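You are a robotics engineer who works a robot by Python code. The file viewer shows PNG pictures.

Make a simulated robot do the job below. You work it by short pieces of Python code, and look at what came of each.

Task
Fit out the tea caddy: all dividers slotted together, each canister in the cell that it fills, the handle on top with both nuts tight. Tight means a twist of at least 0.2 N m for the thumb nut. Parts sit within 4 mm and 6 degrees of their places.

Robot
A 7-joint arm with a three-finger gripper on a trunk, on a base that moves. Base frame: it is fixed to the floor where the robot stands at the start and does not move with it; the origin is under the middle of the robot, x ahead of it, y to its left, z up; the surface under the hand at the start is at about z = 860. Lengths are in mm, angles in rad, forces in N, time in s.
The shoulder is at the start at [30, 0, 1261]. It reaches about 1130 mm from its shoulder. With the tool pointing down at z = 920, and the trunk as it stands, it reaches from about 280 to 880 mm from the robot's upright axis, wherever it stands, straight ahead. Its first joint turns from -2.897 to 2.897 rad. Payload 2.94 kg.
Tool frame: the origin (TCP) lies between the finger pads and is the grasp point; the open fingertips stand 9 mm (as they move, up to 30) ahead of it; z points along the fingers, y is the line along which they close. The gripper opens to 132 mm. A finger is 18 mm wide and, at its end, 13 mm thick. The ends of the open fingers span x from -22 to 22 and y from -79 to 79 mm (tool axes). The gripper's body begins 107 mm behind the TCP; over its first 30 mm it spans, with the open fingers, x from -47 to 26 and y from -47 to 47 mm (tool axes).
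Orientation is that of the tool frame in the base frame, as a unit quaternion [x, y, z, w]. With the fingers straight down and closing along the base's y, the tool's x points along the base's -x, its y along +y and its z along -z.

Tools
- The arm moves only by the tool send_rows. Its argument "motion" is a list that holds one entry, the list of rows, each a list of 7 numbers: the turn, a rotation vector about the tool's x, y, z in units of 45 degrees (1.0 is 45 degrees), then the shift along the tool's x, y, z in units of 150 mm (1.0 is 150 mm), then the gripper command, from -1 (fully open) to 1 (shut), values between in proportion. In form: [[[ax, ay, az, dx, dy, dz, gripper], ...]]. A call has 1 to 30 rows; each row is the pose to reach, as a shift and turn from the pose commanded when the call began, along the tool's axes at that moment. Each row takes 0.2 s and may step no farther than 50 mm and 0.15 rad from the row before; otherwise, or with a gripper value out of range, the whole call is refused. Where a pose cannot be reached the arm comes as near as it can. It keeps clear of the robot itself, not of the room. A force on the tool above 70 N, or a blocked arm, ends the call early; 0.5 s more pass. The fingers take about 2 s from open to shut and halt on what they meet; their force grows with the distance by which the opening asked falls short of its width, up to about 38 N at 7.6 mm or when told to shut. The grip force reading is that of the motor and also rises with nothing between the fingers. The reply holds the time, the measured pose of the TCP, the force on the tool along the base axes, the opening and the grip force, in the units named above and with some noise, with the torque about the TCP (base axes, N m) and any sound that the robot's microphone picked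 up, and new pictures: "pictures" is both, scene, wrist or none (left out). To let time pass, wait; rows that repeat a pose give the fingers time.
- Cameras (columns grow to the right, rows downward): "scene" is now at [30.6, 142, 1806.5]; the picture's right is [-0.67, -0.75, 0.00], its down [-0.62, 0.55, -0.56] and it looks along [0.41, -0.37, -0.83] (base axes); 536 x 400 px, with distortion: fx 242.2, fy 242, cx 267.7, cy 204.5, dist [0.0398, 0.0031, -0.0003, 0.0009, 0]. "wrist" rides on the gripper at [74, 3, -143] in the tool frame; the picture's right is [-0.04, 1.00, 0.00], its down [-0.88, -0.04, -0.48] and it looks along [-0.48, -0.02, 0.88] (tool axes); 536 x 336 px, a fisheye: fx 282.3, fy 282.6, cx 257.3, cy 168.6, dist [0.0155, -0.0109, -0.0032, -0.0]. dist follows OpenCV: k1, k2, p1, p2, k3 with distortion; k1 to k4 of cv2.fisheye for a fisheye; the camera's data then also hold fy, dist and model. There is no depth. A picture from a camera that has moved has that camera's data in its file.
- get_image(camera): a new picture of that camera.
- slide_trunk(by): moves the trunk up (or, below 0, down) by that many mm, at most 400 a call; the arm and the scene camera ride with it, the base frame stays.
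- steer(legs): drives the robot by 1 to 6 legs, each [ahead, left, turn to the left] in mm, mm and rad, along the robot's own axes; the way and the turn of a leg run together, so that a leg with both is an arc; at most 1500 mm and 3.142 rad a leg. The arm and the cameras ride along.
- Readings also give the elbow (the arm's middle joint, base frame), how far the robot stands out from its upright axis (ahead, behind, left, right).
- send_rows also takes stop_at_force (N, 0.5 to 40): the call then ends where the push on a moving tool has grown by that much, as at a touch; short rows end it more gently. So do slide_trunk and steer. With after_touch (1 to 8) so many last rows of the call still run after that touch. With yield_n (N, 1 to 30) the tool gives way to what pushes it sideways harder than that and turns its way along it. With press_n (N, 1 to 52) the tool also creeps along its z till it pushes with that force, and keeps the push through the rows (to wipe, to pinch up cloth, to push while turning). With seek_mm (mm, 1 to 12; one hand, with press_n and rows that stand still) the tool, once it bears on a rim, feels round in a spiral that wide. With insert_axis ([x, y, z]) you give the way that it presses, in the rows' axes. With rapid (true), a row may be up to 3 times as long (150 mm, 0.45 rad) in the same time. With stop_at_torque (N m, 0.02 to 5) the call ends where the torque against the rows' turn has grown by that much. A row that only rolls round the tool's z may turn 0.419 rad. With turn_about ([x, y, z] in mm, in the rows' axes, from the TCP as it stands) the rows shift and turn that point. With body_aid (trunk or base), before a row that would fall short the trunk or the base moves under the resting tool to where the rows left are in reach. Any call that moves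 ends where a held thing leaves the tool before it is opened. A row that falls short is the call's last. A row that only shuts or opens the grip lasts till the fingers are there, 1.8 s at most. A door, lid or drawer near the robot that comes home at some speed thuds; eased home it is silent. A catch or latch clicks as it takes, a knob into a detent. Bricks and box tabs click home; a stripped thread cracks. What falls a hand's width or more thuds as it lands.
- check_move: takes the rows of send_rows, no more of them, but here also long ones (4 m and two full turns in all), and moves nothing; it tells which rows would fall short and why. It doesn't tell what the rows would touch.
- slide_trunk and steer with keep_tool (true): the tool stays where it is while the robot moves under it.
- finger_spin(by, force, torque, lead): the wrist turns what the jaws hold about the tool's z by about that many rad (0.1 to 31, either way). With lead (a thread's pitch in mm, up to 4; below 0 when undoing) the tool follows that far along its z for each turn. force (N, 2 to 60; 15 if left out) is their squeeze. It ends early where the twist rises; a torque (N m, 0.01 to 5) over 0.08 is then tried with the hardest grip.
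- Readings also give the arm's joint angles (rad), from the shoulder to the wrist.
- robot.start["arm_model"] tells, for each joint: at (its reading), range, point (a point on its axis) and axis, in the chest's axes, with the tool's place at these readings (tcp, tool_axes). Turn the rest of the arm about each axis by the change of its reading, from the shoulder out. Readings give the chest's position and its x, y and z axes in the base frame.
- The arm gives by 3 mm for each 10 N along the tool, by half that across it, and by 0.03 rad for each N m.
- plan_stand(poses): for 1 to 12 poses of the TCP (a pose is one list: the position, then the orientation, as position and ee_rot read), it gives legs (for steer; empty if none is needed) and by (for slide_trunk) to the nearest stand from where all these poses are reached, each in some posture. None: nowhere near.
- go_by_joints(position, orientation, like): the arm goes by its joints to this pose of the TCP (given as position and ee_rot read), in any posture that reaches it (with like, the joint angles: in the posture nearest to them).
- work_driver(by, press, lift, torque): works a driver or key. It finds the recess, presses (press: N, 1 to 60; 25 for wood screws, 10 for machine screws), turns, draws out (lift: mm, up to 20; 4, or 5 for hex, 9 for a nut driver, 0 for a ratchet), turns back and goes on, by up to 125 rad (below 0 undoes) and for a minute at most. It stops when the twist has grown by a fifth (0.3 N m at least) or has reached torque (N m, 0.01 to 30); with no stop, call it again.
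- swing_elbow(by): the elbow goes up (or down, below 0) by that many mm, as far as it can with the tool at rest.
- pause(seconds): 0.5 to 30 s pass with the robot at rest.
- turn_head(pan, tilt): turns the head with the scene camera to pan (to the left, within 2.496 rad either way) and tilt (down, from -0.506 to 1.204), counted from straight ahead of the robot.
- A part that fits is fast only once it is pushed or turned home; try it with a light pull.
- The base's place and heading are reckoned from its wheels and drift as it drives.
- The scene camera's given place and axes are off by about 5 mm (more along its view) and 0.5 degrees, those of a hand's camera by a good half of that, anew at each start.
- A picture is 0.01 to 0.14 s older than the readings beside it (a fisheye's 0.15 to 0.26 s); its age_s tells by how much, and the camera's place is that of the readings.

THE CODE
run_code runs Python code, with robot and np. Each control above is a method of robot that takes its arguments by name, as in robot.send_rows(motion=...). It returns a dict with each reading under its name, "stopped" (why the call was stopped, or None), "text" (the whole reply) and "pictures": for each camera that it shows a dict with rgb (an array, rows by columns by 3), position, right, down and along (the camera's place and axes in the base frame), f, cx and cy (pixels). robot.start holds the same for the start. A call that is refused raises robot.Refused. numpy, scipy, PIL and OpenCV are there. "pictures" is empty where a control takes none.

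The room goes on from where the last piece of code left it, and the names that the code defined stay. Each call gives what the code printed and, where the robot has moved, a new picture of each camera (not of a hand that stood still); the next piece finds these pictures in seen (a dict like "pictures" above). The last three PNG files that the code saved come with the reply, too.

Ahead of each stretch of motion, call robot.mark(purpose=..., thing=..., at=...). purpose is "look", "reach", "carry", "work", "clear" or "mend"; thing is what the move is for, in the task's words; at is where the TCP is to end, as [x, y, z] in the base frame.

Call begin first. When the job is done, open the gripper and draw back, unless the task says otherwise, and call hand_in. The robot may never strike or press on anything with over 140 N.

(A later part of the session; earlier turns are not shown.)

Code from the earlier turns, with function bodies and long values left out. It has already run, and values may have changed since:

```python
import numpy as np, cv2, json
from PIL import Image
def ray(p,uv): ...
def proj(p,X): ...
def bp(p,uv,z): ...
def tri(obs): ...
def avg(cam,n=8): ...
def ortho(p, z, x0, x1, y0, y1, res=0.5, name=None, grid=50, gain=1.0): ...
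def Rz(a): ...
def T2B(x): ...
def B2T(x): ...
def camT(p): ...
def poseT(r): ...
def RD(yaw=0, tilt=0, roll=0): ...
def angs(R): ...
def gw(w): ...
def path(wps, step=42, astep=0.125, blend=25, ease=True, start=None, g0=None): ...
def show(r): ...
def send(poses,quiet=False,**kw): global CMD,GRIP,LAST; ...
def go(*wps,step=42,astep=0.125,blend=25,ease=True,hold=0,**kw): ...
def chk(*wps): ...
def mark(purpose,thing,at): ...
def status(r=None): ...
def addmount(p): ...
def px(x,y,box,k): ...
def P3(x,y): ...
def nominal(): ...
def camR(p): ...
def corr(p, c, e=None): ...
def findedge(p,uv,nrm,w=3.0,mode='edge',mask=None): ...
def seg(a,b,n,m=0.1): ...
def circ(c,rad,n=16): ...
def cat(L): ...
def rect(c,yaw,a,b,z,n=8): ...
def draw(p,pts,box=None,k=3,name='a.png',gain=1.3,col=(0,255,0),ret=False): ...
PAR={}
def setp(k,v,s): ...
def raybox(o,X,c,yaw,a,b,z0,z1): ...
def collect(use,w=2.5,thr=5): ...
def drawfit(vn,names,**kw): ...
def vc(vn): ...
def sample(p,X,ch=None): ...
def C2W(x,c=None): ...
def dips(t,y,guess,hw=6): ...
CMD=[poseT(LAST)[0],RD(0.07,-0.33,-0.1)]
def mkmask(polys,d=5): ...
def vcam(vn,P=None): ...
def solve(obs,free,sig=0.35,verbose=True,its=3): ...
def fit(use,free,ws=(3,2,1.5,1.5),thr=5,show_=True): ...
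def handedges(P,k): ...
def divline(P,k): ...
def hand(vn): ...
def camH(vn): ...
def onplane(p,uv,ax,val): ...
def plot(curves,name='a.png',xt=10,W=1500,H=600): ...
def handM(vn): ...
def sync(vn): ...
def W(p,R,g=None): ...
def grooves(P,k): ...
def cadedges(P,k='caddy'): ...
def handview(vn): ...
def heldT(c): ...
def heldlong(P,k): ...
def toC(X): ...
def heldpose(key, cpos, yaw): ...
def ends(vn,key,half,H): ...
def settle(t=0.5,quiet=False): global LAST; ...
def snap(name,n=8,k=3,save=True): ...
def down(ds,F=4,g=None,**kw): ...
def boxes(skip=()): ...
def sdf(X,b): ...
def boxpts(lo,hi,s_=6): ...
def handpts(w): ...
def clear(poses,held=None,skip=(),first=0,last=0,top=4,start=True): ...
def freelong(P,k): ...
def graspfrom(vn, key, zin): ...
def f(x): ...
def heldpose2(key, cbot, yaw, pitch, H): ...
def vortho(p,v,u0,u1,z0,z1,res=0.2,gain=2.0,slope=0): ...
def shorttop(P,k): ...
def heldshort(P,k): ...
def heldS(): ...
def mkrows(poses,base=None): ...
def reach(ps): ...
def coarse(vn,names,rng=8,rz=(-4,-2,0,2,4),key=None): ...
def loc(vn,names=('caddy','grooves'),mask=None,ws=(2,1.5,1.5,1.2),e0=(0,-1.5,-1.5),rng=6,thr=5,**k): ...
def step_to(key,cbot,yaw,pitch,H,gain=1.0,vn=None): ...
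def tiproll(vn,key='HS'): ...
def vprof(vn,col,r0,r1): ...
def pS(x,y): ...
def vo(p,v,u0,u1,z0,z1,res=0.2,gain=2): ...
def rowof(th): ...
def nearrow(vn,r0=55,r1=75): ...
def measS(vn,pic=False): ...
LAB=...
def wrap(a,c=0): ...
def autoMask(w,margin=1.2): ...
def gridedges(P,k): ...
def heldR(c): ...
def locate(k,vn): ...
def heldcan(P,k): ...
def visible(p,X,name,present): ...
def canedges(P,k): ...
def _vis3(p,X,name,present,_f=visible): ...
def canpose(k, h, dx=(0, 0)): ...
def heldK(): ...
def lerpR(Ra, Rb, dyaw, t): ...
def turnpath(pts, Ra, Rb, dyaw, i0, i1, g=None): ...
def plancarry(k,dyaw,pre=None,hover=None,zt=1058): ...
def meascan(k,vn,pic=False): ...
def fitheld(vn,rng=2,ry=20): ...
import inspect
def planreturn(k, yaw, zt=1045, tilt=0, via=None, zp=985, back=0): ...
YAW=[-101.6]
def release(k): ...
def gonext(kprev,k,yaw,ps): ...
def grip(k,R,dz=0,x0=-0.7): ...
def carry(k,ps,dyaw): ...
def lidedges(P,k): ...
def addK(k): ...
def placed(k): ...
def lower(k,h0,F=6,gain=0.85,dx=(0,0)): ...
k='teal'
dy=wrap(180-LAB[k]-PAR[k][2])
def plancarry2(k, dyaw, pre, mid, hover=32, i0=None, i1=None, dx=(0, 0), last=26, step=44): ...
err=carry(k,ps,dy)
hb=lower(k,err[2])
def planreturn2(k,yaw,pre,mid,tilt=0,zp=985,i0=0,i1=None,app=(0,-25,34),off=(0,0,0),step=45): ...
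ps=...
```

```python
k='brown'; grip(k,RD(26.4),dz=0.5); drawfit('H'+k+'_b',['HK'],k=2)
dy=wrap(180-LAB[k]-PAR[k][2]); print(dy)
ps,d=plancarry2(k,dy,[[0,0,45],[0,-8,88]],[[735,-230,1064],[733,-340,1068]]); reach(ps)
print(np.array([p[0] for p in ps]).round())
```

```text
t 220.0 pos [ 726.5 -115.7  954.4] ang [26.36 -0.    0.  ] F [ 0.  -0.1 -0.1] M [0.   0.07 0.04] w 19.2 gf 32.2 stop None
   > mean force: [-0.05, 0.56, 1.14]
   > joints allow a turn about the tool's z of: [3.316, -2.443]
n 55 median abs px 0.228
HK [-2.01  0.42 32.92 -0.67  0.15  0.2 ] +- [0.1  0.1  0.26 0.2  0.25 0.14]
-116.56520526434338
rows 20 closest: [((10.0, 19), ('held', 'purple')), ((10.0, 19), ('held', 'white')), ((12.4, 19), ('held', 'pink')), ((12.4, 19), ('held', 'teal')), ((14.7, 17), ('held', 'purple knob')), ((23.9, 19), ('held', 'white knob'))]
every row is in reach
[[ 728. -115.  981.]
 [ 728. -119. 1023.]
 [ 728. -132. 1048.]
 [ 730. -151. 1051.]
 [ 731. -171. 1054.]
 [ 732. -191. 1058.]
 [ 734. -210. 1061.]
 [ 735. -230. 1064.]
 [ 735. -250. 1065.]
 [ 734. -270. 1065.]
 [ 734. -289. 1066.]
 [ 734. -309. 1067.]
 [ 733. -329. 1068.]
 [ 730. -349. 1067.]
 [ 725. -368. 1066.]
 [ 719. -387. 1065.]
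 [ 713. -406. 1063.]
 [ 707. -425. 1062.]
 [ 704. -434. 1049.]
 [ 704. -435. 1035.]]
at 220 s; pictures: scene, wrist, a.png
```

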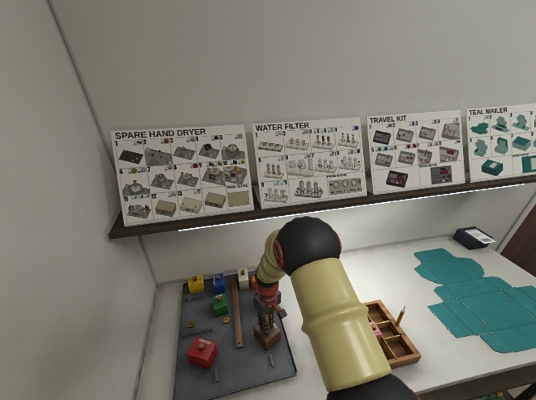

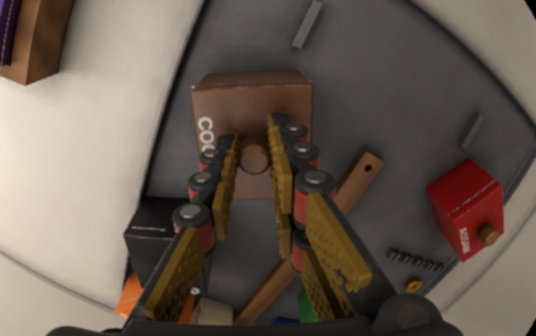

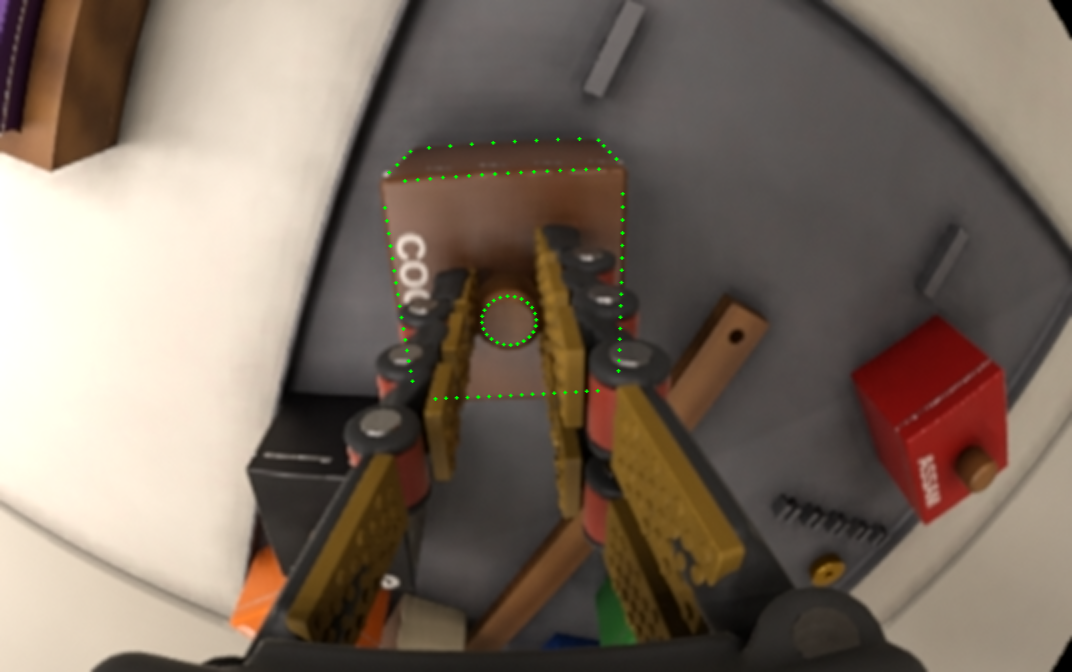

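```python
err=carry(k,ps,dy)
```

```text
t 225.2 pos [ 702.8 -434.4 1033.3] ang [-90.63   0.45  -0.36] F [-0.4  0.6 -1.9] M [-0.01 -0.02  0.  ] w 19.2 gf 38.5 stop None
   > joints allow a turn about the tool's z of: [1.92, -4.014]
n 57 median abs px 0.468
HK [-2.41 -0.   32.32 -0.45  0.25  0.61] +- [0.09 0.1  0.24 0.26 0.23 0.14]
n 156 median abs px 0.096
e_brown_c [ 1.29 -3.22 -0.57  0.5  -4.19 -1.4 ] +- [0.69 0.43 0.37 1.32 2.22 0.89]
brown off cell du,dv [-0.26 -1.06] bottom over rim 31.8 yaw,tilts [-0.25 -0.28 -0.29]
hand [ 704.07 -438.06 1032.77] [-90.8    0.33  -0.05] cmd-hand [-0.09  3.4   2.32] [ 0.12 -0.2   0.02]
HK [-2.41 -0.   32.32 -0.45  0.25  0.61]
at 226 s; pictures: scene, wrist, w.png
```

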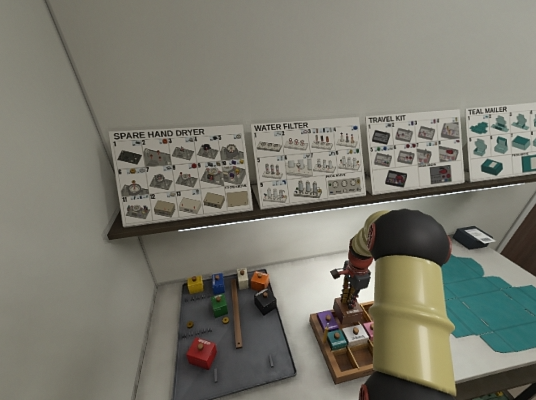

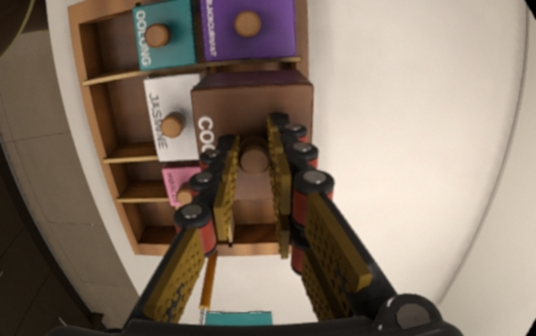

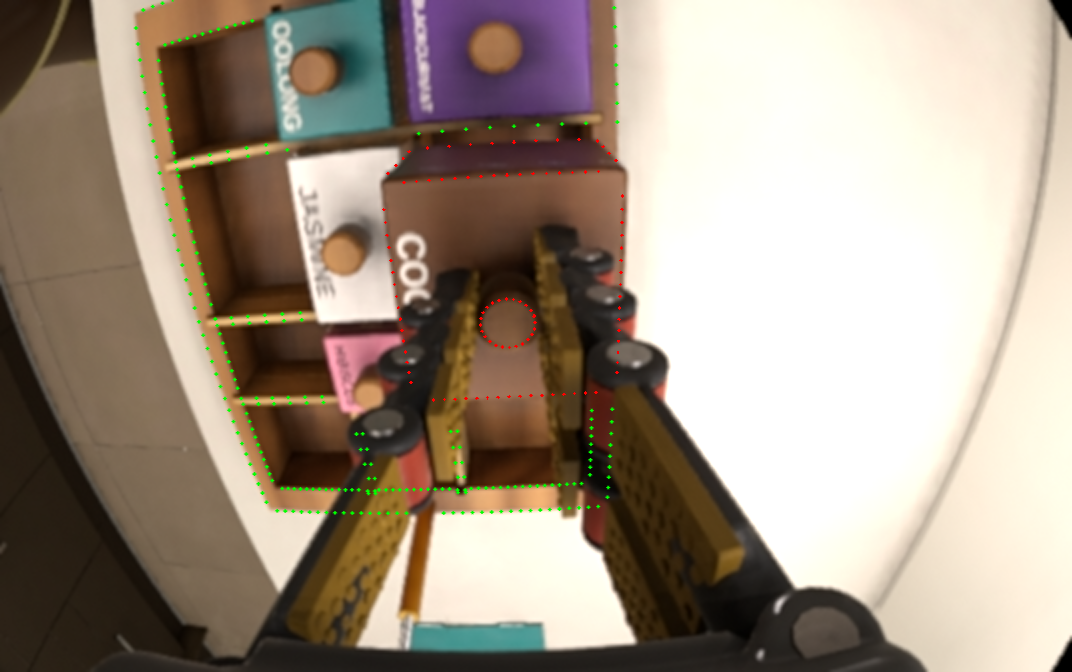

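```python
hb=lower(k,err[2])
if hb<-32:
    placed(k); YAW[0]=angs(CMD[1])[0]; ps=planreturn2('black',-68.3,[[0,0,30],[6,8,50]],[[770,-290,1012]],app=(-38,-36,6)); reach(ps); print(np.array([p[0] for p in ps]).round())
```

```text
t 229.1 pos [ 704.8 -433.7  963.3] ang [-90.56   0.41  -0.03] F [-0.3  0.5  0.6] M [0.09 0.02 0.02] w 19.2 gf 38.0 stop None
   > joints allow a turn about the tool's z of: [1.92, -4.014]
bottom now about -38.3 over rim (floor -36.0)
rows 10 closest: [((12.0, 1), ('hand', 'brown knob')), ((14.5, 9), ('hand', 'black knob')), ((15.9, 9), ('hand', 'shelf')), ((27.5, 3), ('hand', 'purple knob')), ((30.8, 1), ('hand', 'brown'))]
every row is in reach
[[ 704. -432.  988.]
 [ 716. -411. 1013.]
 [ 734. -371. 1013.]
 [ 752. -331. 1013.]
 [ 770. -291. 1011.]
 [ 791. -253. 1005.]
 [ 812. -215.  999.]
 [ 835. -178.  992.]
 [ 859. -154.  988.]
 [ 870. -143.  986.]]
at 229 s; pictures: scene, wrist
```

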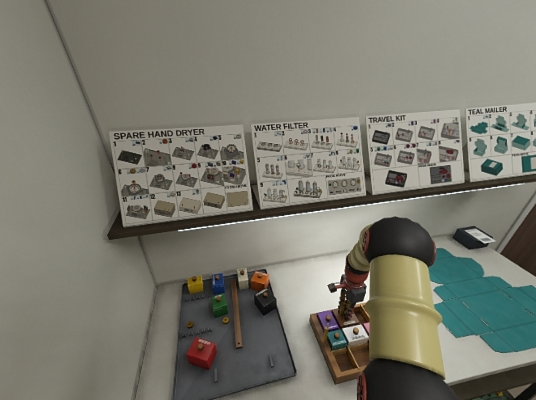

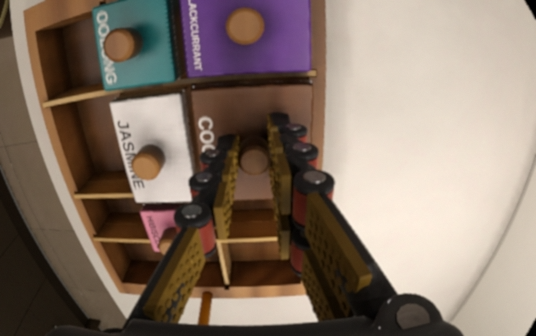

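```python
ps=planreturn2('black',-68.3,[[0,0,34],[4,6,54]],[[770,-290,1012]],app=(-38,-36,6),zp=983)
gonext('brown','black',-68.3,ps); status()
```

```text
rows 10 closest: [((12.6, 9), ('hand', 'black knob')), ((13.8, 1), ('hand', 'brown knob')), ((17.9, 9), ('hand', 'shelf')), ((29.1, 3), ('hand', 'purple knob')), ((31.4, 9), ('hand', 'black'))]
t 232.9 pos [ 870.8 -145.2  979.7] ang [-68.31  -0.03  -0.32] F [0.5 0.4 0.1] M [ 0.01  0.   -0.02] w 38.0 gf 0.1 stop None
   > joints allow a turn about the tool's z of: [1.745, -4.189]
n 261 median abs px 0.299
e_black_a [ 3.32 -0.5  -1.13 -1.62  0.19 -3.41] +- [0.28 0.17 0.14 0.85 1.06 0.42]
black [ 870.13 -143.4    22.15] moved in fit [ 0.44 -0.21  0.47]
hand [ 873.87 -145.95  978.78] [-68.51   0.06  -0.37] cmd-hand [-3.68  2.76  5.72] [ 0.19 -0.32  0.21]
q [0.223, 0.623, 0.482, 1.22, -0.002, 0.815, 1.192] elbow [ 539. -147. 1506.] trunk [-325.0, 215.0] base [123.1, -181.7, 0.006]
at 233 s; pictures: scene, wrist, a.png
```

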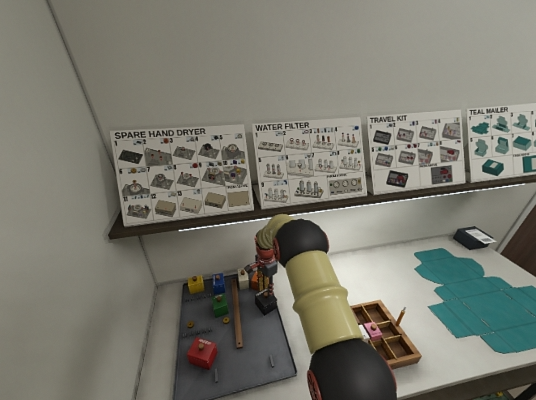

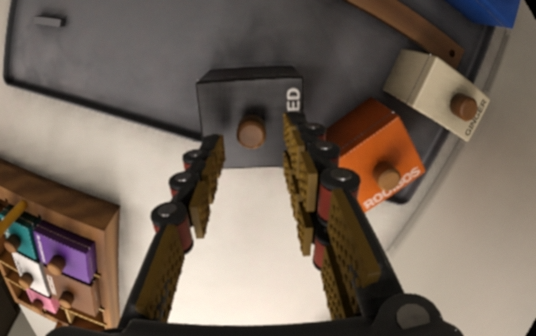

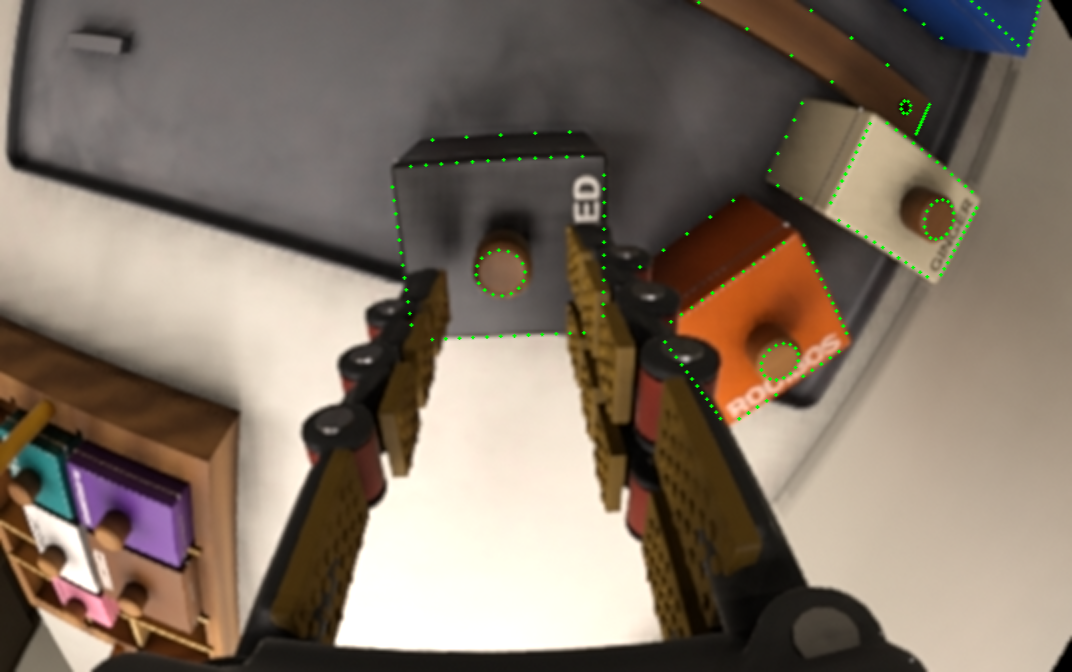

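```python
k='black'; grip(k,RD(-68.3),dz=0.5); drawfit('H'+k+'_b',['HK'],k=2)
dy=wrap(180-LAB[k]-PAR[k][2]); print(dy)
ps,d=plancarry2(k,dy,[[-2,0,24],[-55,-12,42]],[[770,-215,1052],[742,-330,1070],[718,-490,1070]],i0=1); reach(ps)
print(np.array([p[0] for p in ps]).round())
```

```text
t 236.3 pos [ 865.7 -141.3  955.7] ang [-68.4    0.14  -0.34] F [ 0.2 -0.2  0.1] M [ 0.03 -0.    0.05] w 18.8 gf 37.8 stop None
   > mean force: [0.23, 0.25, -0.02]
   > joints allow a turn about the tool's z of: [1.745, -4.189]
n 59 median abs px 0.24
HK [-0.42  0.2  31.87  0.21  0.16  0.57] +- [0.11 0.1  0.3  0.22 0.25 0.13]
157.8549860675015
rows 25 closest: [((12.4, 24), ('held', 'pink')), ((20.3, 11), ('held', 'purple knob')), ((21.9, 19), ('held', 'brown knob')), ((23.8, 1), ('hand', 'shelf')), ((24.1, 24), ('held', 'post R')), ((27.7, 24), ('held', 'P2'))]
every row is in reach
[[ 860. -141.  980.]
 [ 825. -149.  997.]
 [ 805. -162. 1010.]
 [ 795. -177. 1022.]
 [ 785. -192. 1034.]
 [ 775. -207. 1046.]
 [ 768. -225. 1054.]
 [ 763. -245. 1057.]
 [ 758. -266. 1060.]
 [ 752. -287. 1063.]
 [ 747. -308. 1066.]
 [ 743. -328. 1069.]
 [ 739. -350. 1070.]
 [ 736. -371. 1070.]
 [ 733. -392. 1070.]
 [ 729. -414. 1070.]
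 [ 726. -435. 1070.]
 [ 723. -456. 1070.]
 [ 720. -478. 1070.]
 [ 717. -499. 1069.]
 [ 713. -520. 1066.]
 [ 710. -542. 1064.]
 [ 707. -563. 1061.]
 [ 705. -574. 1049.]
 [ 705. -574. 1034.]]
at 236 s; pictures: scene, wrist, a.png
```

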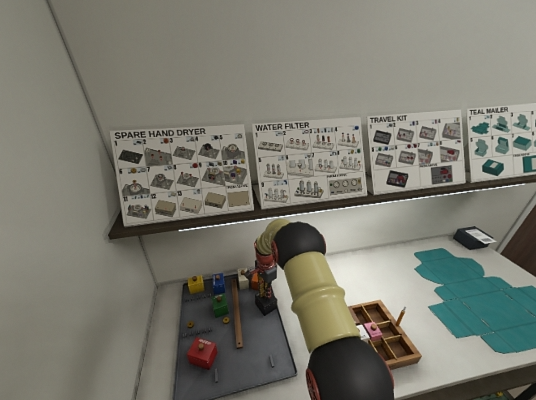

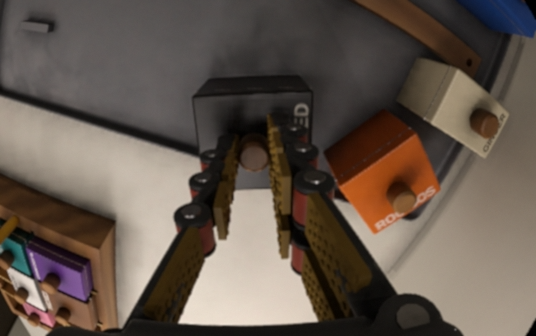

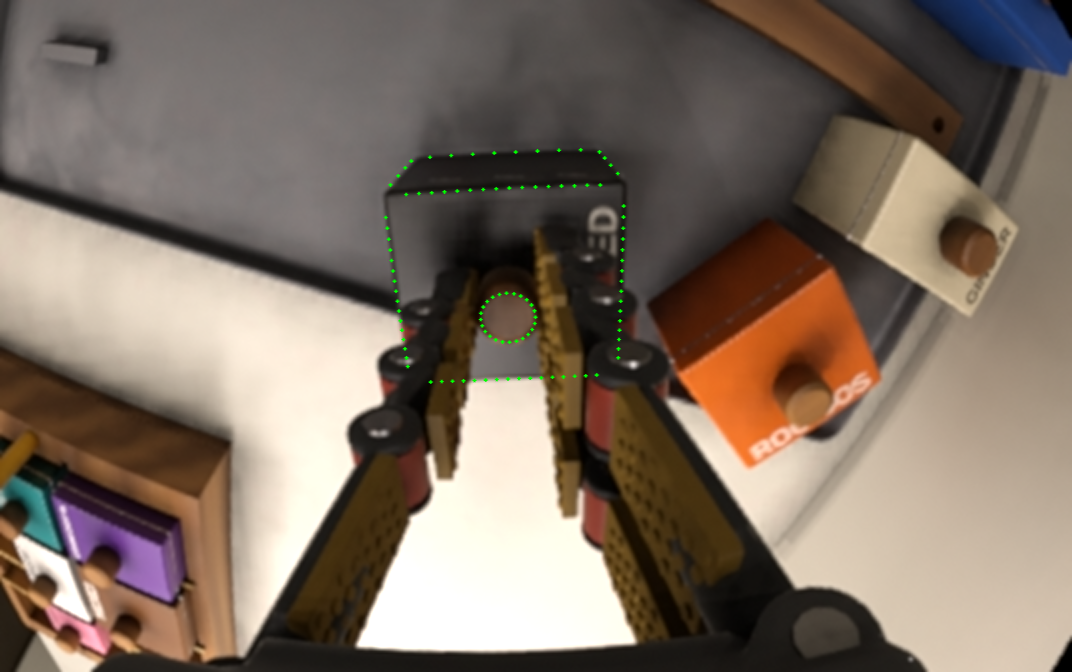

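```python
err=carry(k,ps,dy)
```

```text
t 242.4 pos [ 704.8 -574.9 1033.4] ang [89.6   0.2   0.43] F [-0.2 -0.1 -0.6] M [-0.03 -0.01 -0.02] w 18.8 gf 37.9 stop None
   > joints allow a turn about the tool's z of: [5.236, -0.698]
n 42 median abs px 0.181
HK [ 1.14  0.16 31.66  0.53  0.07 -0.5 ] +- [0.09 0.12 0.26 0.21 0.32 0.15]
n 116 median abs px 0.109
e_black_c [ 0.95 -2.61  0.33 -0.22  0.78 -0.59] +- [0.81 0.56 0.58 1.95 2.86 1.03]
black off cell du,dv [ 0.61 -1.73] bottom over rim 33.3 yaw,tilts [-0.49  0.51 -0.91]
hand [ 705.73 -577.66 1033.61] [89.65  0.42  0.58] cmd-hand [-0.84  3.53  0.43] [ 0.15 -0.42  0.17]
HK [ 1.14  0.16 31.66  0.53  0.07 -0.5 ]
at 243 s; pictures: scene, wrist, w.png
```

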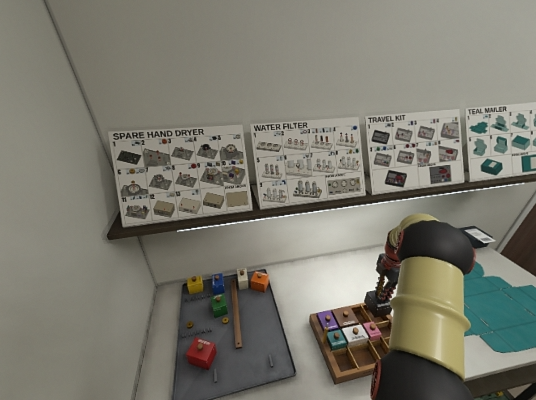

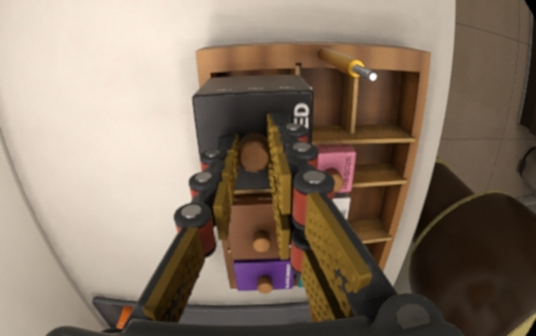

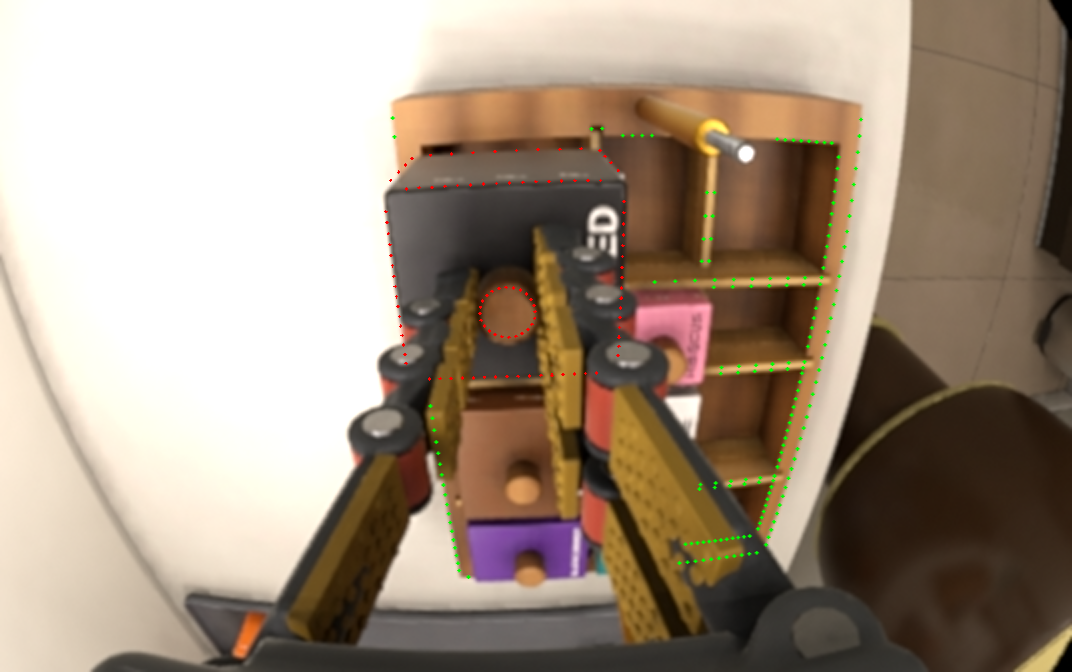

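```python
box=(180,60,330,200)
A=drawfit('Hblack_c',['HK'],gain=2.0,ret=True,k=4,box=box) if 'box' in inspect.signature(drawfit).parameters else None
hk2=PAR['HK'].copy(); PAR['HK'][:]=[-0.42,0.2,31.87,0.21,0.16,0.57]
B=drawfit('Hblack_c',['HK'],gain=2.0,ret=True,k=4,box=box); C=drawfit('Hblack_b',['HK'],gain=2.0,ret=True,k=4,box=box)
Image.fromarray(np.hstack([A,B,C])).save('a.png'); PAR['HK'][:]=hk2
```

```text
Traceback (most recent call last):
  File "code115", line 5, in <module>
    Image.fromarray(np.hstack([A,B,C])).save('a.png'); PAR['HK'][:]=hk2
                    ~~~~~~~~~^^^^^^^^^
ValueError: all the input arrays must have same number of dimensions, but the array at index 0 has 1 dimension(s) and the array at index 1 has 3 dimension(s)
at 243 s; pictures: none, as the robot has not moved
```

```python
B=drawfit('Hblack_c',['HK'],gain=2.0,ret=True,k=4,box=box); C=drawfit('Hblack_b',['HK'],gain=2.0,ret=True,k=4,box=box)
PAR['HK'][:]=hk2; A=drawfit('Hblack_c',['HK'],gain=2.0,ret=True,k=4,box=box)
Image.fromarray(np.hstack([A,B,C])).save('a.png')
```

```text
at 243 s; pictures: a.png
```

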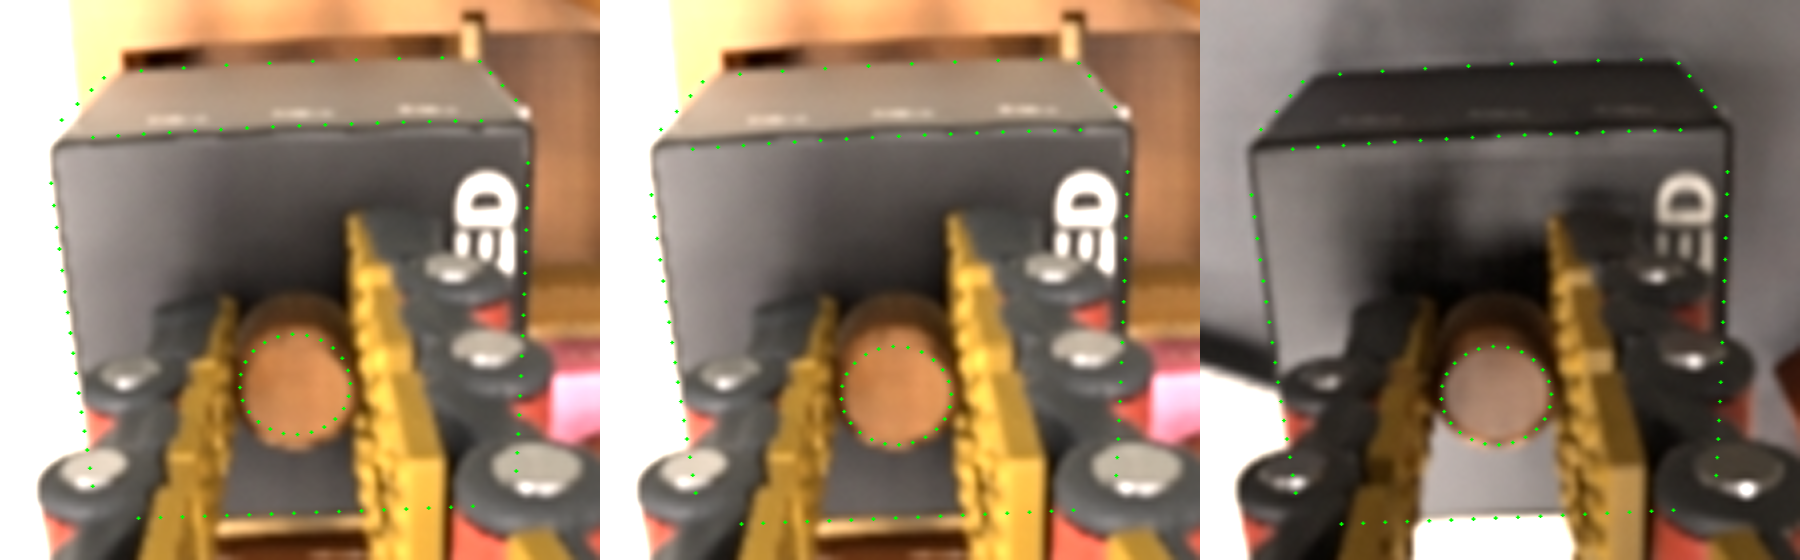

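```python
PAR['HK'][:]=[-0.2,0.2,31.8,0.35,0.12,0.35]
hb=lower(k,err[2])
if hb<-32:
    placed(k); YAW[0]=angs(CMD[1])[0]; ps=planreturn2('red',60.4,[[0,0,34],[3,8,58]],[[728,-320,1040]]); reach(ps); print(np.array([p[0] for p in ps]).round())
```

```text
t 246.6 pos [ 704.1 -573.9  964.7] ang [90.17  0.23  0.11] F [-0.7 -0.4 -0.4] M [-0.03 -0.01  0.02] w 18.8 gf 37.6 stop stopped in row 10: the force on the tool changed by as much as was asked; the commanded pose now lies on the row's line, as far along as the tool got
   > joints allow a turn about the tool's z of: [5.236, -0.698]
   > stopped in row 10: the force on the tool changed by as much as was asked; the commanded pose now lies on the row's line, as far along as the tool got
bottom now about -35.3 over rim (floor -36.0)
rows 19 closest: [((16.6, 18), ('hand', 'red knob')), ((18.2, 1), ('hand', 'black knob')), ((34.6, 1), ('hand', 'post R')), ((35.3, 18), ('hand', 'red')), ((36.5, 1), ('hand', 'black'))]
every row is in reach
[[ 704. -573.  989.]
 [ 708. -556. 1022.]
 [ 712. -514. 1026.]
 [ 715. -470. 1029.]
 [ 719. -426. 1033.]
 [ 723. -383. 1036.]
 [ 726. -339. 1039.]
 [ 727. -295. 1039.]
 [ 725. -252. 1037.]
 [ 724. -208. 1035.]
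 [ 722. -164. 1033.]
 [ 720. -120. 1031.]
 [ 719.  -76. 1029.]
 [ 717.  -32. 1027.]
 [ 716.   11. 1025.]
 [ 714.   55. 1023.]
 [ 712.   98. 1020.]
 [ 712.  123.  999.]
 [ 712.  132.  986.]]
at 247 s; pictures: scene, wrist
```

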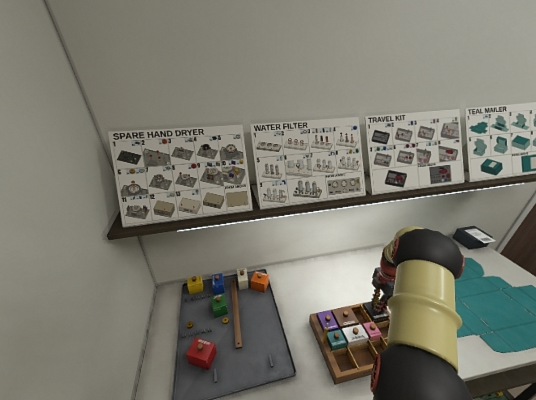

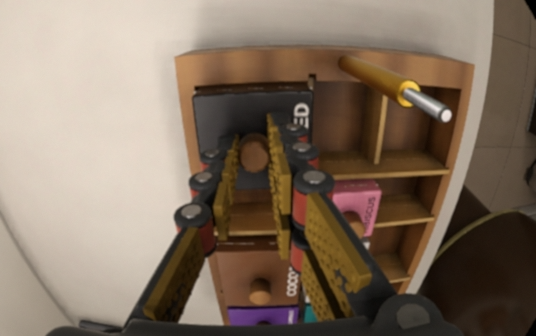

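```python
gonext('black','red',60.4,ps)
```

```text
t 253.1 pos [711.1 134.1 986.5] ang [60.36 -0.1   0.05] F [ 0.9 -0.  -0.8] M [ 0.   -0.02  0.03] w 37.8 gf 0.0 stop None
   > joints allow a turn about the tool's z of: [3.491, -2.443]
n 195 median abs px 0.292
e_red_a [ 2.39  0.07 -1.64 -2.41  1.1  -1.06] +- [0.27 0.38 0.31 1.46 1.1  0.48]
red [711.68 132.2  -29.61] moved in fit [ 0.3  -0.11 -0.04]
hand [713.35 133.92 984.67] [60.3  -0.2  -0.12] cmd-hand [-1.47 -1.61  1.83] [0.23 0.   0.1 ]
at 254 s; pictures: scene, wrist, a.png
```

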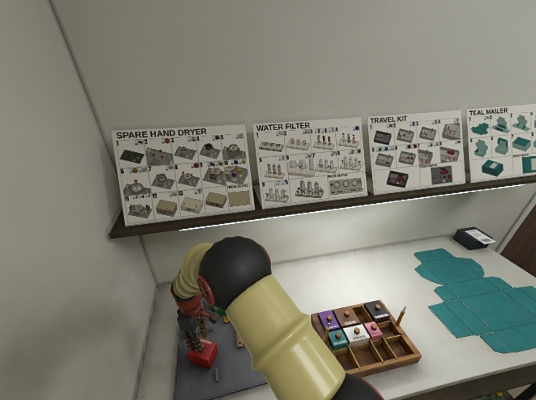

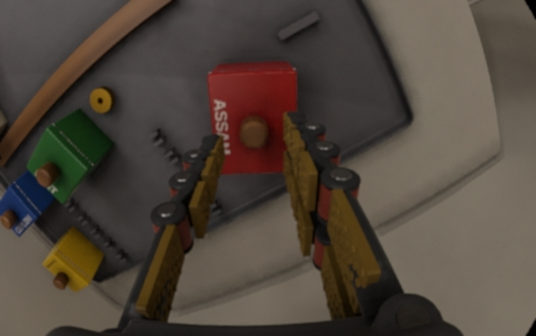

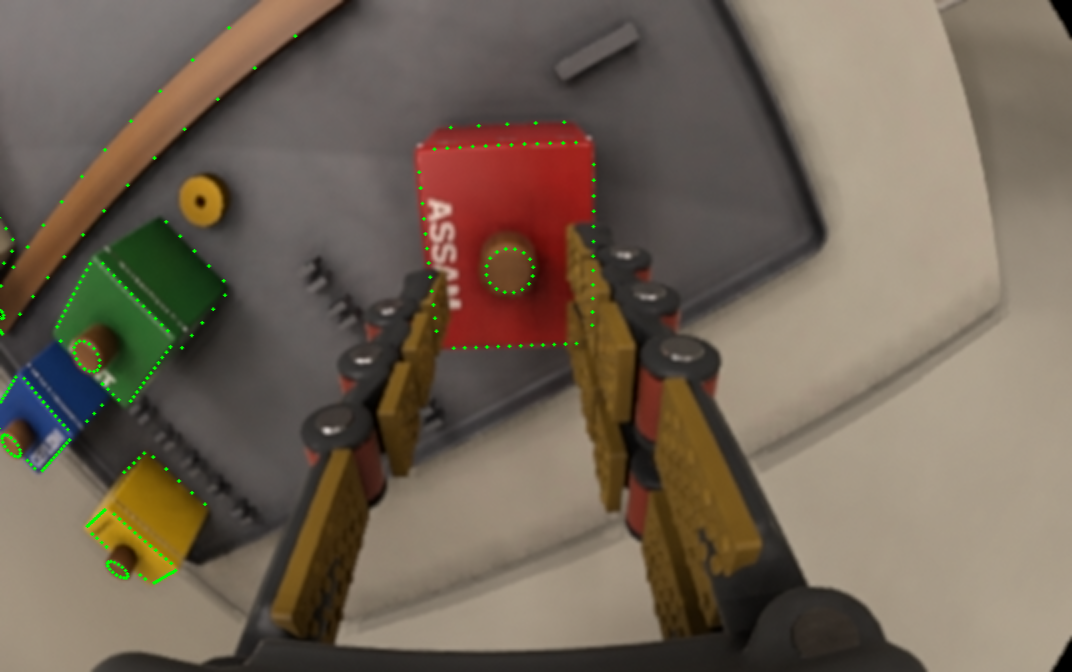

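```python
k='red'; grip(k,RD(60.4),dz=0.5); drawfit('H'+k+'_b',['HK'],k=2)
dy=wrap(180-LAB[k]-PAR[k][2]); print(dy)
ps,d=plancarry2(k,dy,[[0,0,34],[-8,-20,62]],[[580,-200,1056],[548,-325,1068]],i0=0); reach(ps)
print(np.array([p[0] for p in ps]).round())
```

```text
t 256.7 pos [710.3 131.7 957.4] ang [60.41  0.31 -0.14] F [-0.4 -0.3  0.5] M [-0.01  0.03  0.06] w 19.3 gf 37.6 stop None
   > mean force: [-0.02, -0.12, -0.1]
   > joints allow a turn about the tool's z of: [3.491, -2.443]
n 52 median abs px 0.137
HK [-1.27 -0.09 32.75 -0.04  0.13 -0.  ] +- [0.09 0.1  0.27 0.23 0.27 0.13]
-150.3850375864722
rows 23 closest: [((10.0, 22), ('held', 'white')), ((12.4, 22), ('held', 'pink')), ((12.4, 22), ('held', 'teal')), ((24.0, 22), ('held', 'white knob')), ((26.4, 16), ('held', 'post L')), ((26.7, 22), ('held', 'P0'))]
every row is in reach
[[ 710.  129.  979.]
 [ 705.  117. 1008.]
 [ 696.   94. 1020.]
 [ 685.   66. 1024.]
 [ 674.   38. 1027.]
 [ 663.   10. 1030.]
 [ 652.  -18. 1034.]
 [ 641.  -46. 1037.]
 [ 630.  -74. 1041.]
 [ 619. -102. 1044.]
 [ 608. -130. 1047.]
 [ 597. -158. 1051.]
 [ 586. -186. 1054.]
 [ 576. -214. 1057.]
 [ 569. -243. 1060.]
 [ 561. -272. 1063.]
 [ 554. -301. 1066.]
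 [ 550. -331. 1067.]
 [ 554. -360. 1066.]
 [ 560. -390. 1064.]
 [ 565. -420. 1062.]
 [ 568. -435. 1049.]
 [ 568. -436. 1035.]]
at 257 s; pictures: scene, wrist, a.png
```

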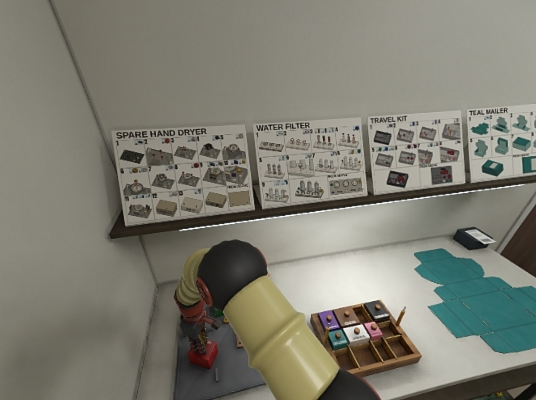

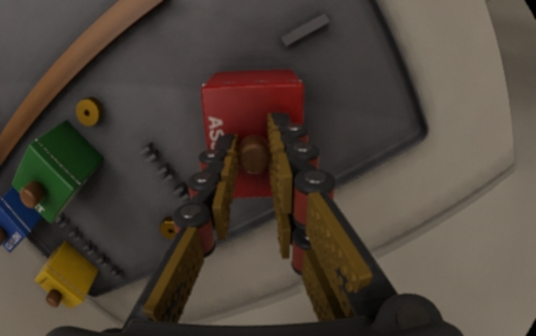

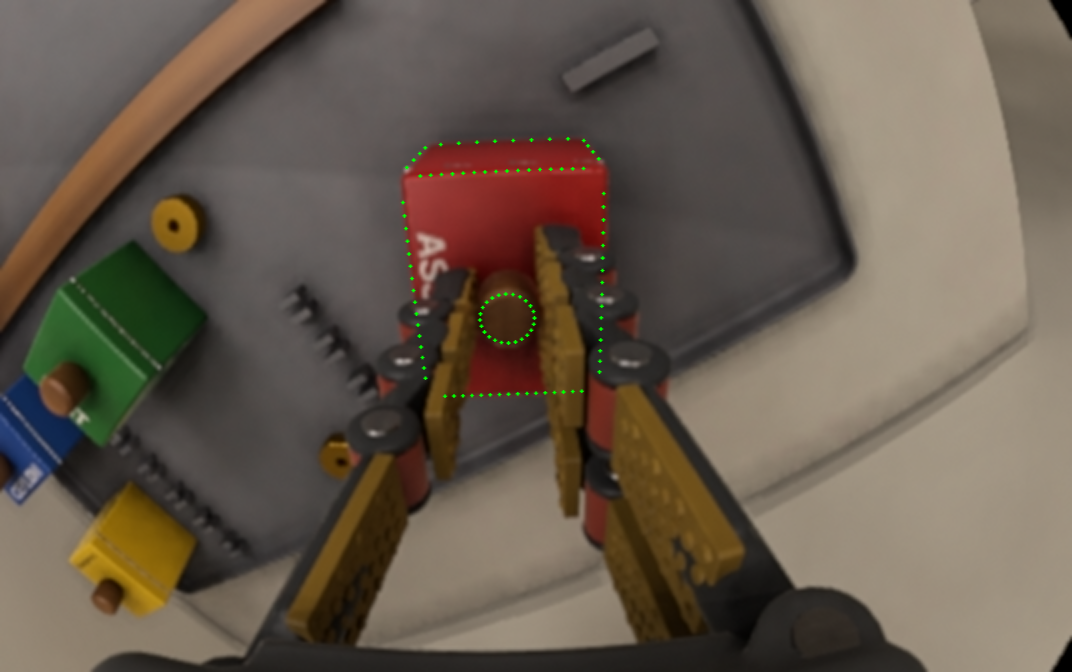

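```python
hk1=PAR['HK'].copy(); err=carry(k,ps,dy); print(hk1.round(2))
```

```text
t 262.3 pos [ 566.6 -436.1 1035.6] ang [-89.99  -0.25   0.05] F [ 0.2 -0.5 -2.4] M [ 0.02 -0.01 -0.01] w 19.3 gf 38.2 stop None
   > joints allow a turn about the tool's z of: [2.094, -3.84]
n 63 median abs px 0.263
HK [-1.83  0.24 32.42 -0.11 -0.09  0.61] +- [0.09 0.1  0.22 0.25 0.26 0.13]
n 70 median abs px 0.088
e_red_c [ 0.75 -1.82  0.35 -0.24 -2.92 -1.71] +- [0.77 0.63 0.68 2.54 2.53 1.24]
red off cell du,dv [1.27 0.51] bottom over rim 34.7 yaw,tilts [-0.05 -0.32 -0.85]
hand [ 567.69 -438.12 1035.75] [-90.08  -0.24   0.22] cmd-hand [-0.06  2.44 -0.82] [-0.24  0.09  0.12]
HK [-1.83  0.24 32.42 -0.11 -0.09  0.61]
[-1.27 -0.09 32.75 -0.04  0.13 -0.  ]
at 263 s; pictures: scene, wrist, w.png
```

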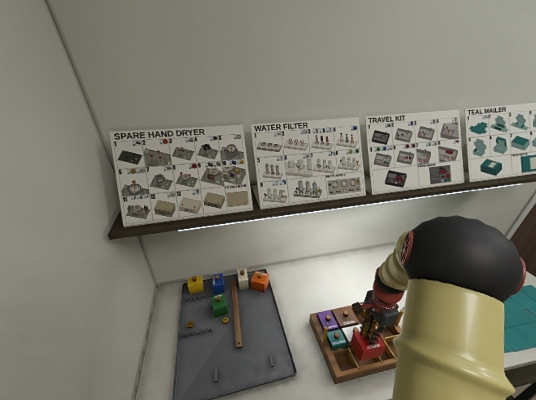

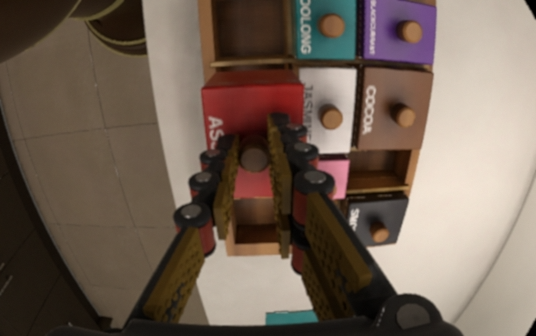

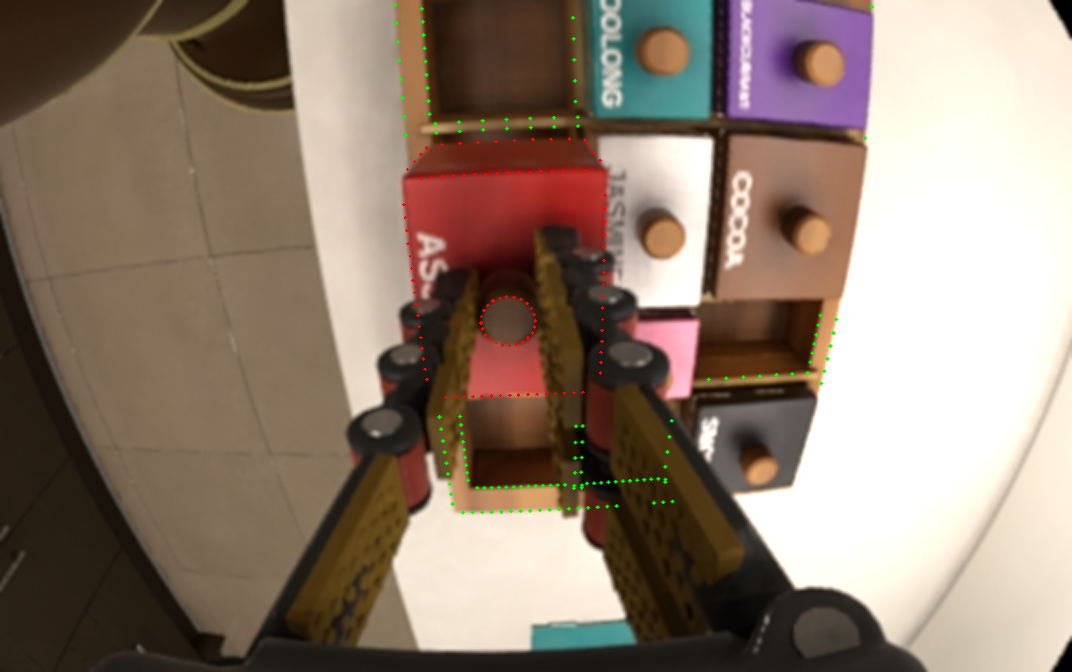

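```python
PAR['HK'][:]=0.6*PAR['HK']+0.4*hk1
hb=lower(k,err[2])
if hb<-32:
    placed(k); YAW[0]=angs(CMD[1])[0]; ps=planreturn2('green',-82,[[0,0,34],[-2,10,58]],[[562,-330,1030],[590,-245,1028],[790,-40,1003]],app=(-40,-38,7),zp=984); reach(ps); print(np.array([p[0] for p in ps]).round())
```

```text
t 266.6 pos [ 568.3 -436.2  965.4] ang [-90.08   0.25  -0.05] F [ 0.4 -0.2  0. ] M [ 0.04 -0.02  0.01] w 19.3 gf 37.9 stop stopped in row 10: the force on the tool changed by as much as was asked; the commanded pose now lies on the row's line, as far along as the tool got
   > joints allow a turn about the tool's z of: [2.094, -3.84]
   > stopped in row 10: the force on the tool changed by as much as was asked; the commanded pose now lies on the row's line, as far along as the tool got
bottom now about -35.3 over rim (floor -36.0)
rows 17 closest: [((9.4, 15), ('hand', 'shelf')), ((16.2, 5), ('hand', 'post L')), ((16.9, 16), ('hand', 'green knob')), ((20.3, 1), ('hand', 'red knob')), ((29.7, 1), ('hand', 'white knob'))]
every row is in reach
[[ 568. -436.  989.]
 [ 566. -418. 1022.]
 [ 564. -376. 1027.]
 [ 563. -333. 1029.]
 [ 575. -292. 1029.]
 [ 589. -251. 1028.]
 [ 616. -218. 1025.]
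 [ 646. -187. 1021.]
 [ 676. -157. 1017.]
 [ 706. -126. 1013.]
 [ 737.  -95. 1010.]
 [ 767.  -64. 1006.]
 [ 797.  -33. 1002.]
 [ 829.   -4.  997.]
 [ 861.   25.  992.]
 [ 886.   48.  987.]
 [ 896.   59.  986.]]
at 267 s; pictures: scene, wrist
```

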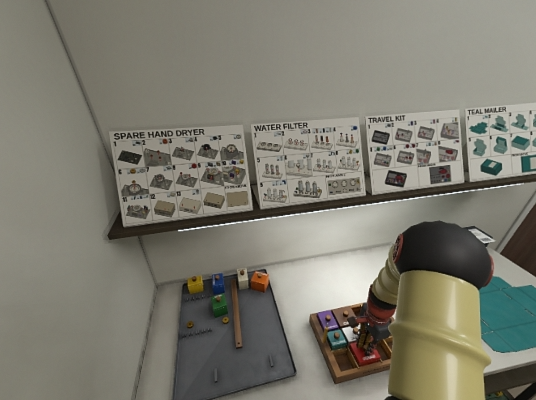

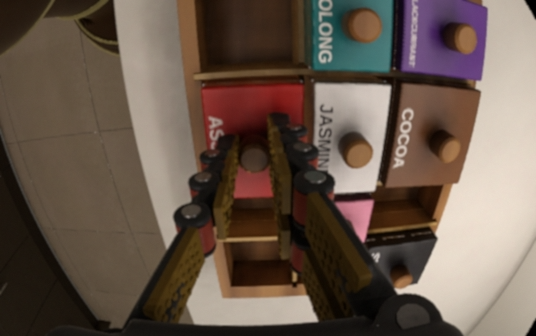

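```python
ps=planreturn2('green',-82,[[0,0,34],[-2,10,58]],[[552,-330,1030],[575,-245,1028],[790,-40,1000]],app=(-40,-38,5),zp=983)
gonext('red','green',-82,ps); status()
```

```text
rows 17 closest: [((11.7, 15), ('hand', 'shelf')), ((15.5, 16), ('hand', 'green knob')), ((20.8, 1), ('hand', 'red knob')), ((27.8, 5), ('hand', 'post L')), ((30.2, 1), ('hand', 'white knob'))]
t 272.0 pos [894.1  62.1 981. ] ang [-82.27   0.49   0.02] F [ 0.  -0.2  0. ] M [ 0.02 -0.04  0.01] w 38.7 gf 0.0 stop None
   > joints allow a turn about the tool's z of: [1.222, -4.712]
n 229 median abs px 0.316
e_green_a [ 1.8   1.32 -3.3  -7.51 -3.5   3.91] +- [0.21 0.16 0.15 0.72 0.73 0.49]
green [896.26  58.66   7.84] moved in fit [ 0.33 -0.04 -0.06]
hand [896.62  62.74 977.97] [-82.04   0.94   0.16] cmd-hand [-0.19 -4.03  6.53] [0.91 0.29 0.04]
q [-0.065, 0.759, 0.414, 1.051, -0.012, 0.913, 1.724] elbow [ 545.  -38. 1471.] trunk [-325.0, 215.0] base [123.1, -181.7, 0.006]
at 273 s; pictures: scene, wrist, a.png
```

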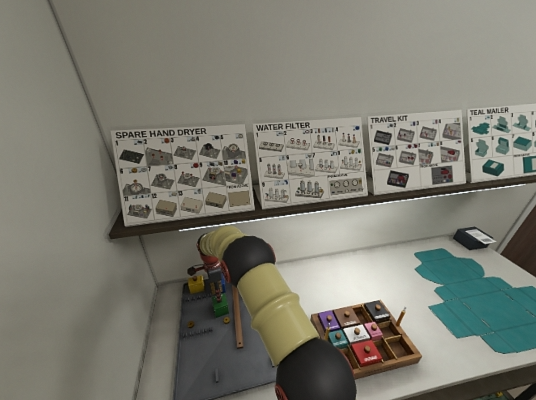

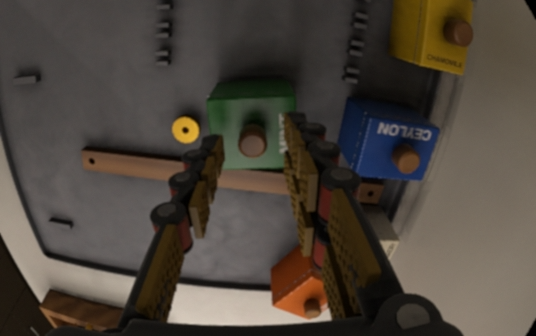

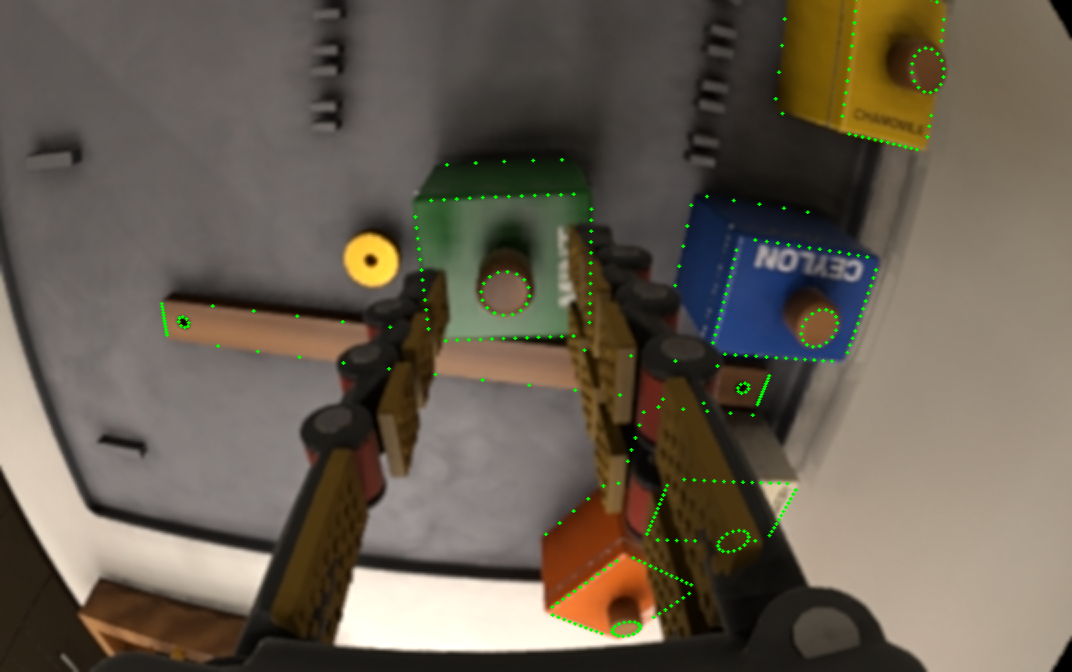

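```python
k='green'; grip(k,RD(-82.1),dz=0.5); drawfit('H'+k+'_b',['HK'],k=2)
dy=wrap(180-LAB[k]-PAR[k][2]); print(dy)
ps,d=plancarry2(k,dy,[[-2,0,25],[-60,-22,40]],[[775,-10,1020],[575,-230,1058],[556,-300,1062]],i0=1); reach(ps)
print(np.array([p[0] for p in ps]).round())
```

```text
t 275.1 pos [894.4  58.7 957.5] ang [-82.11  -0.48  -0.18] F [ 0.8 -0.2  0.6] M [-0.04  0.01  0.  ] w 18.9 gf 34.3 stop None
   > mean force: [0.02, 0.2, 0.08]
   > joints allow a turn about the tool's z of: [1.222, -4.538]
n 47 median abs px 0.203
HK [-0.52  0.52 32.93  0.28 -0.13 -0.51] +- [0.15 0.12 0.39 0.36 0.24 0.21]
172.16163775071743
rows 27 closest: [((10.0, 26), ('held', 'red')), ((10.0, 26), ('held', 'teal')), ((11.4, 1), ('hand', 'shelf')), ((12.4, 26), ('held', 'white')), ((24.0, 26), ('held', 'teal knob')), ((26.7, 26), ('held', 'P0'))]
every row is in reach
[[ 890.   54.  981.]
 [ 856.   41.  996.]
 [ 827.   27. 1003.]
 [ 810.   15. 1009.]
 [ 792.    2. 1014.]
 [ 775.  -10. 1020.]
 [ 760.  -26. 1023.]
 [ 745.  -43. 1026.]
 [ 731.  -59. 1028.]
 [ 716.  -75. 1031.]
 [ 701.  -91. 1034.]
 [ 686. -108. 1037.]
 [ 671. -124. 1040.]
 [ 657. -140. 1042.]
 [ 642. -156. 1045.]
 [ 627. -173. 1048.]
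 [ 612. -189. 1051.]
 [ 597. -205. 1054.]
 [ 583. -222. 1057.]
 [ 572. -240. 1059.]
 [ 566. -262. 1060.]
 [ 561. -283. 1061.]
 [ 557. -305. 1062.]
 [ 561. -326. 1062.]
 [ 566. -348. 1061.]
 [ 568. -360. 1050.]
 [ 568. -360. 1035.]]
at 275 s; pictures: scene, wrist, a.png
```

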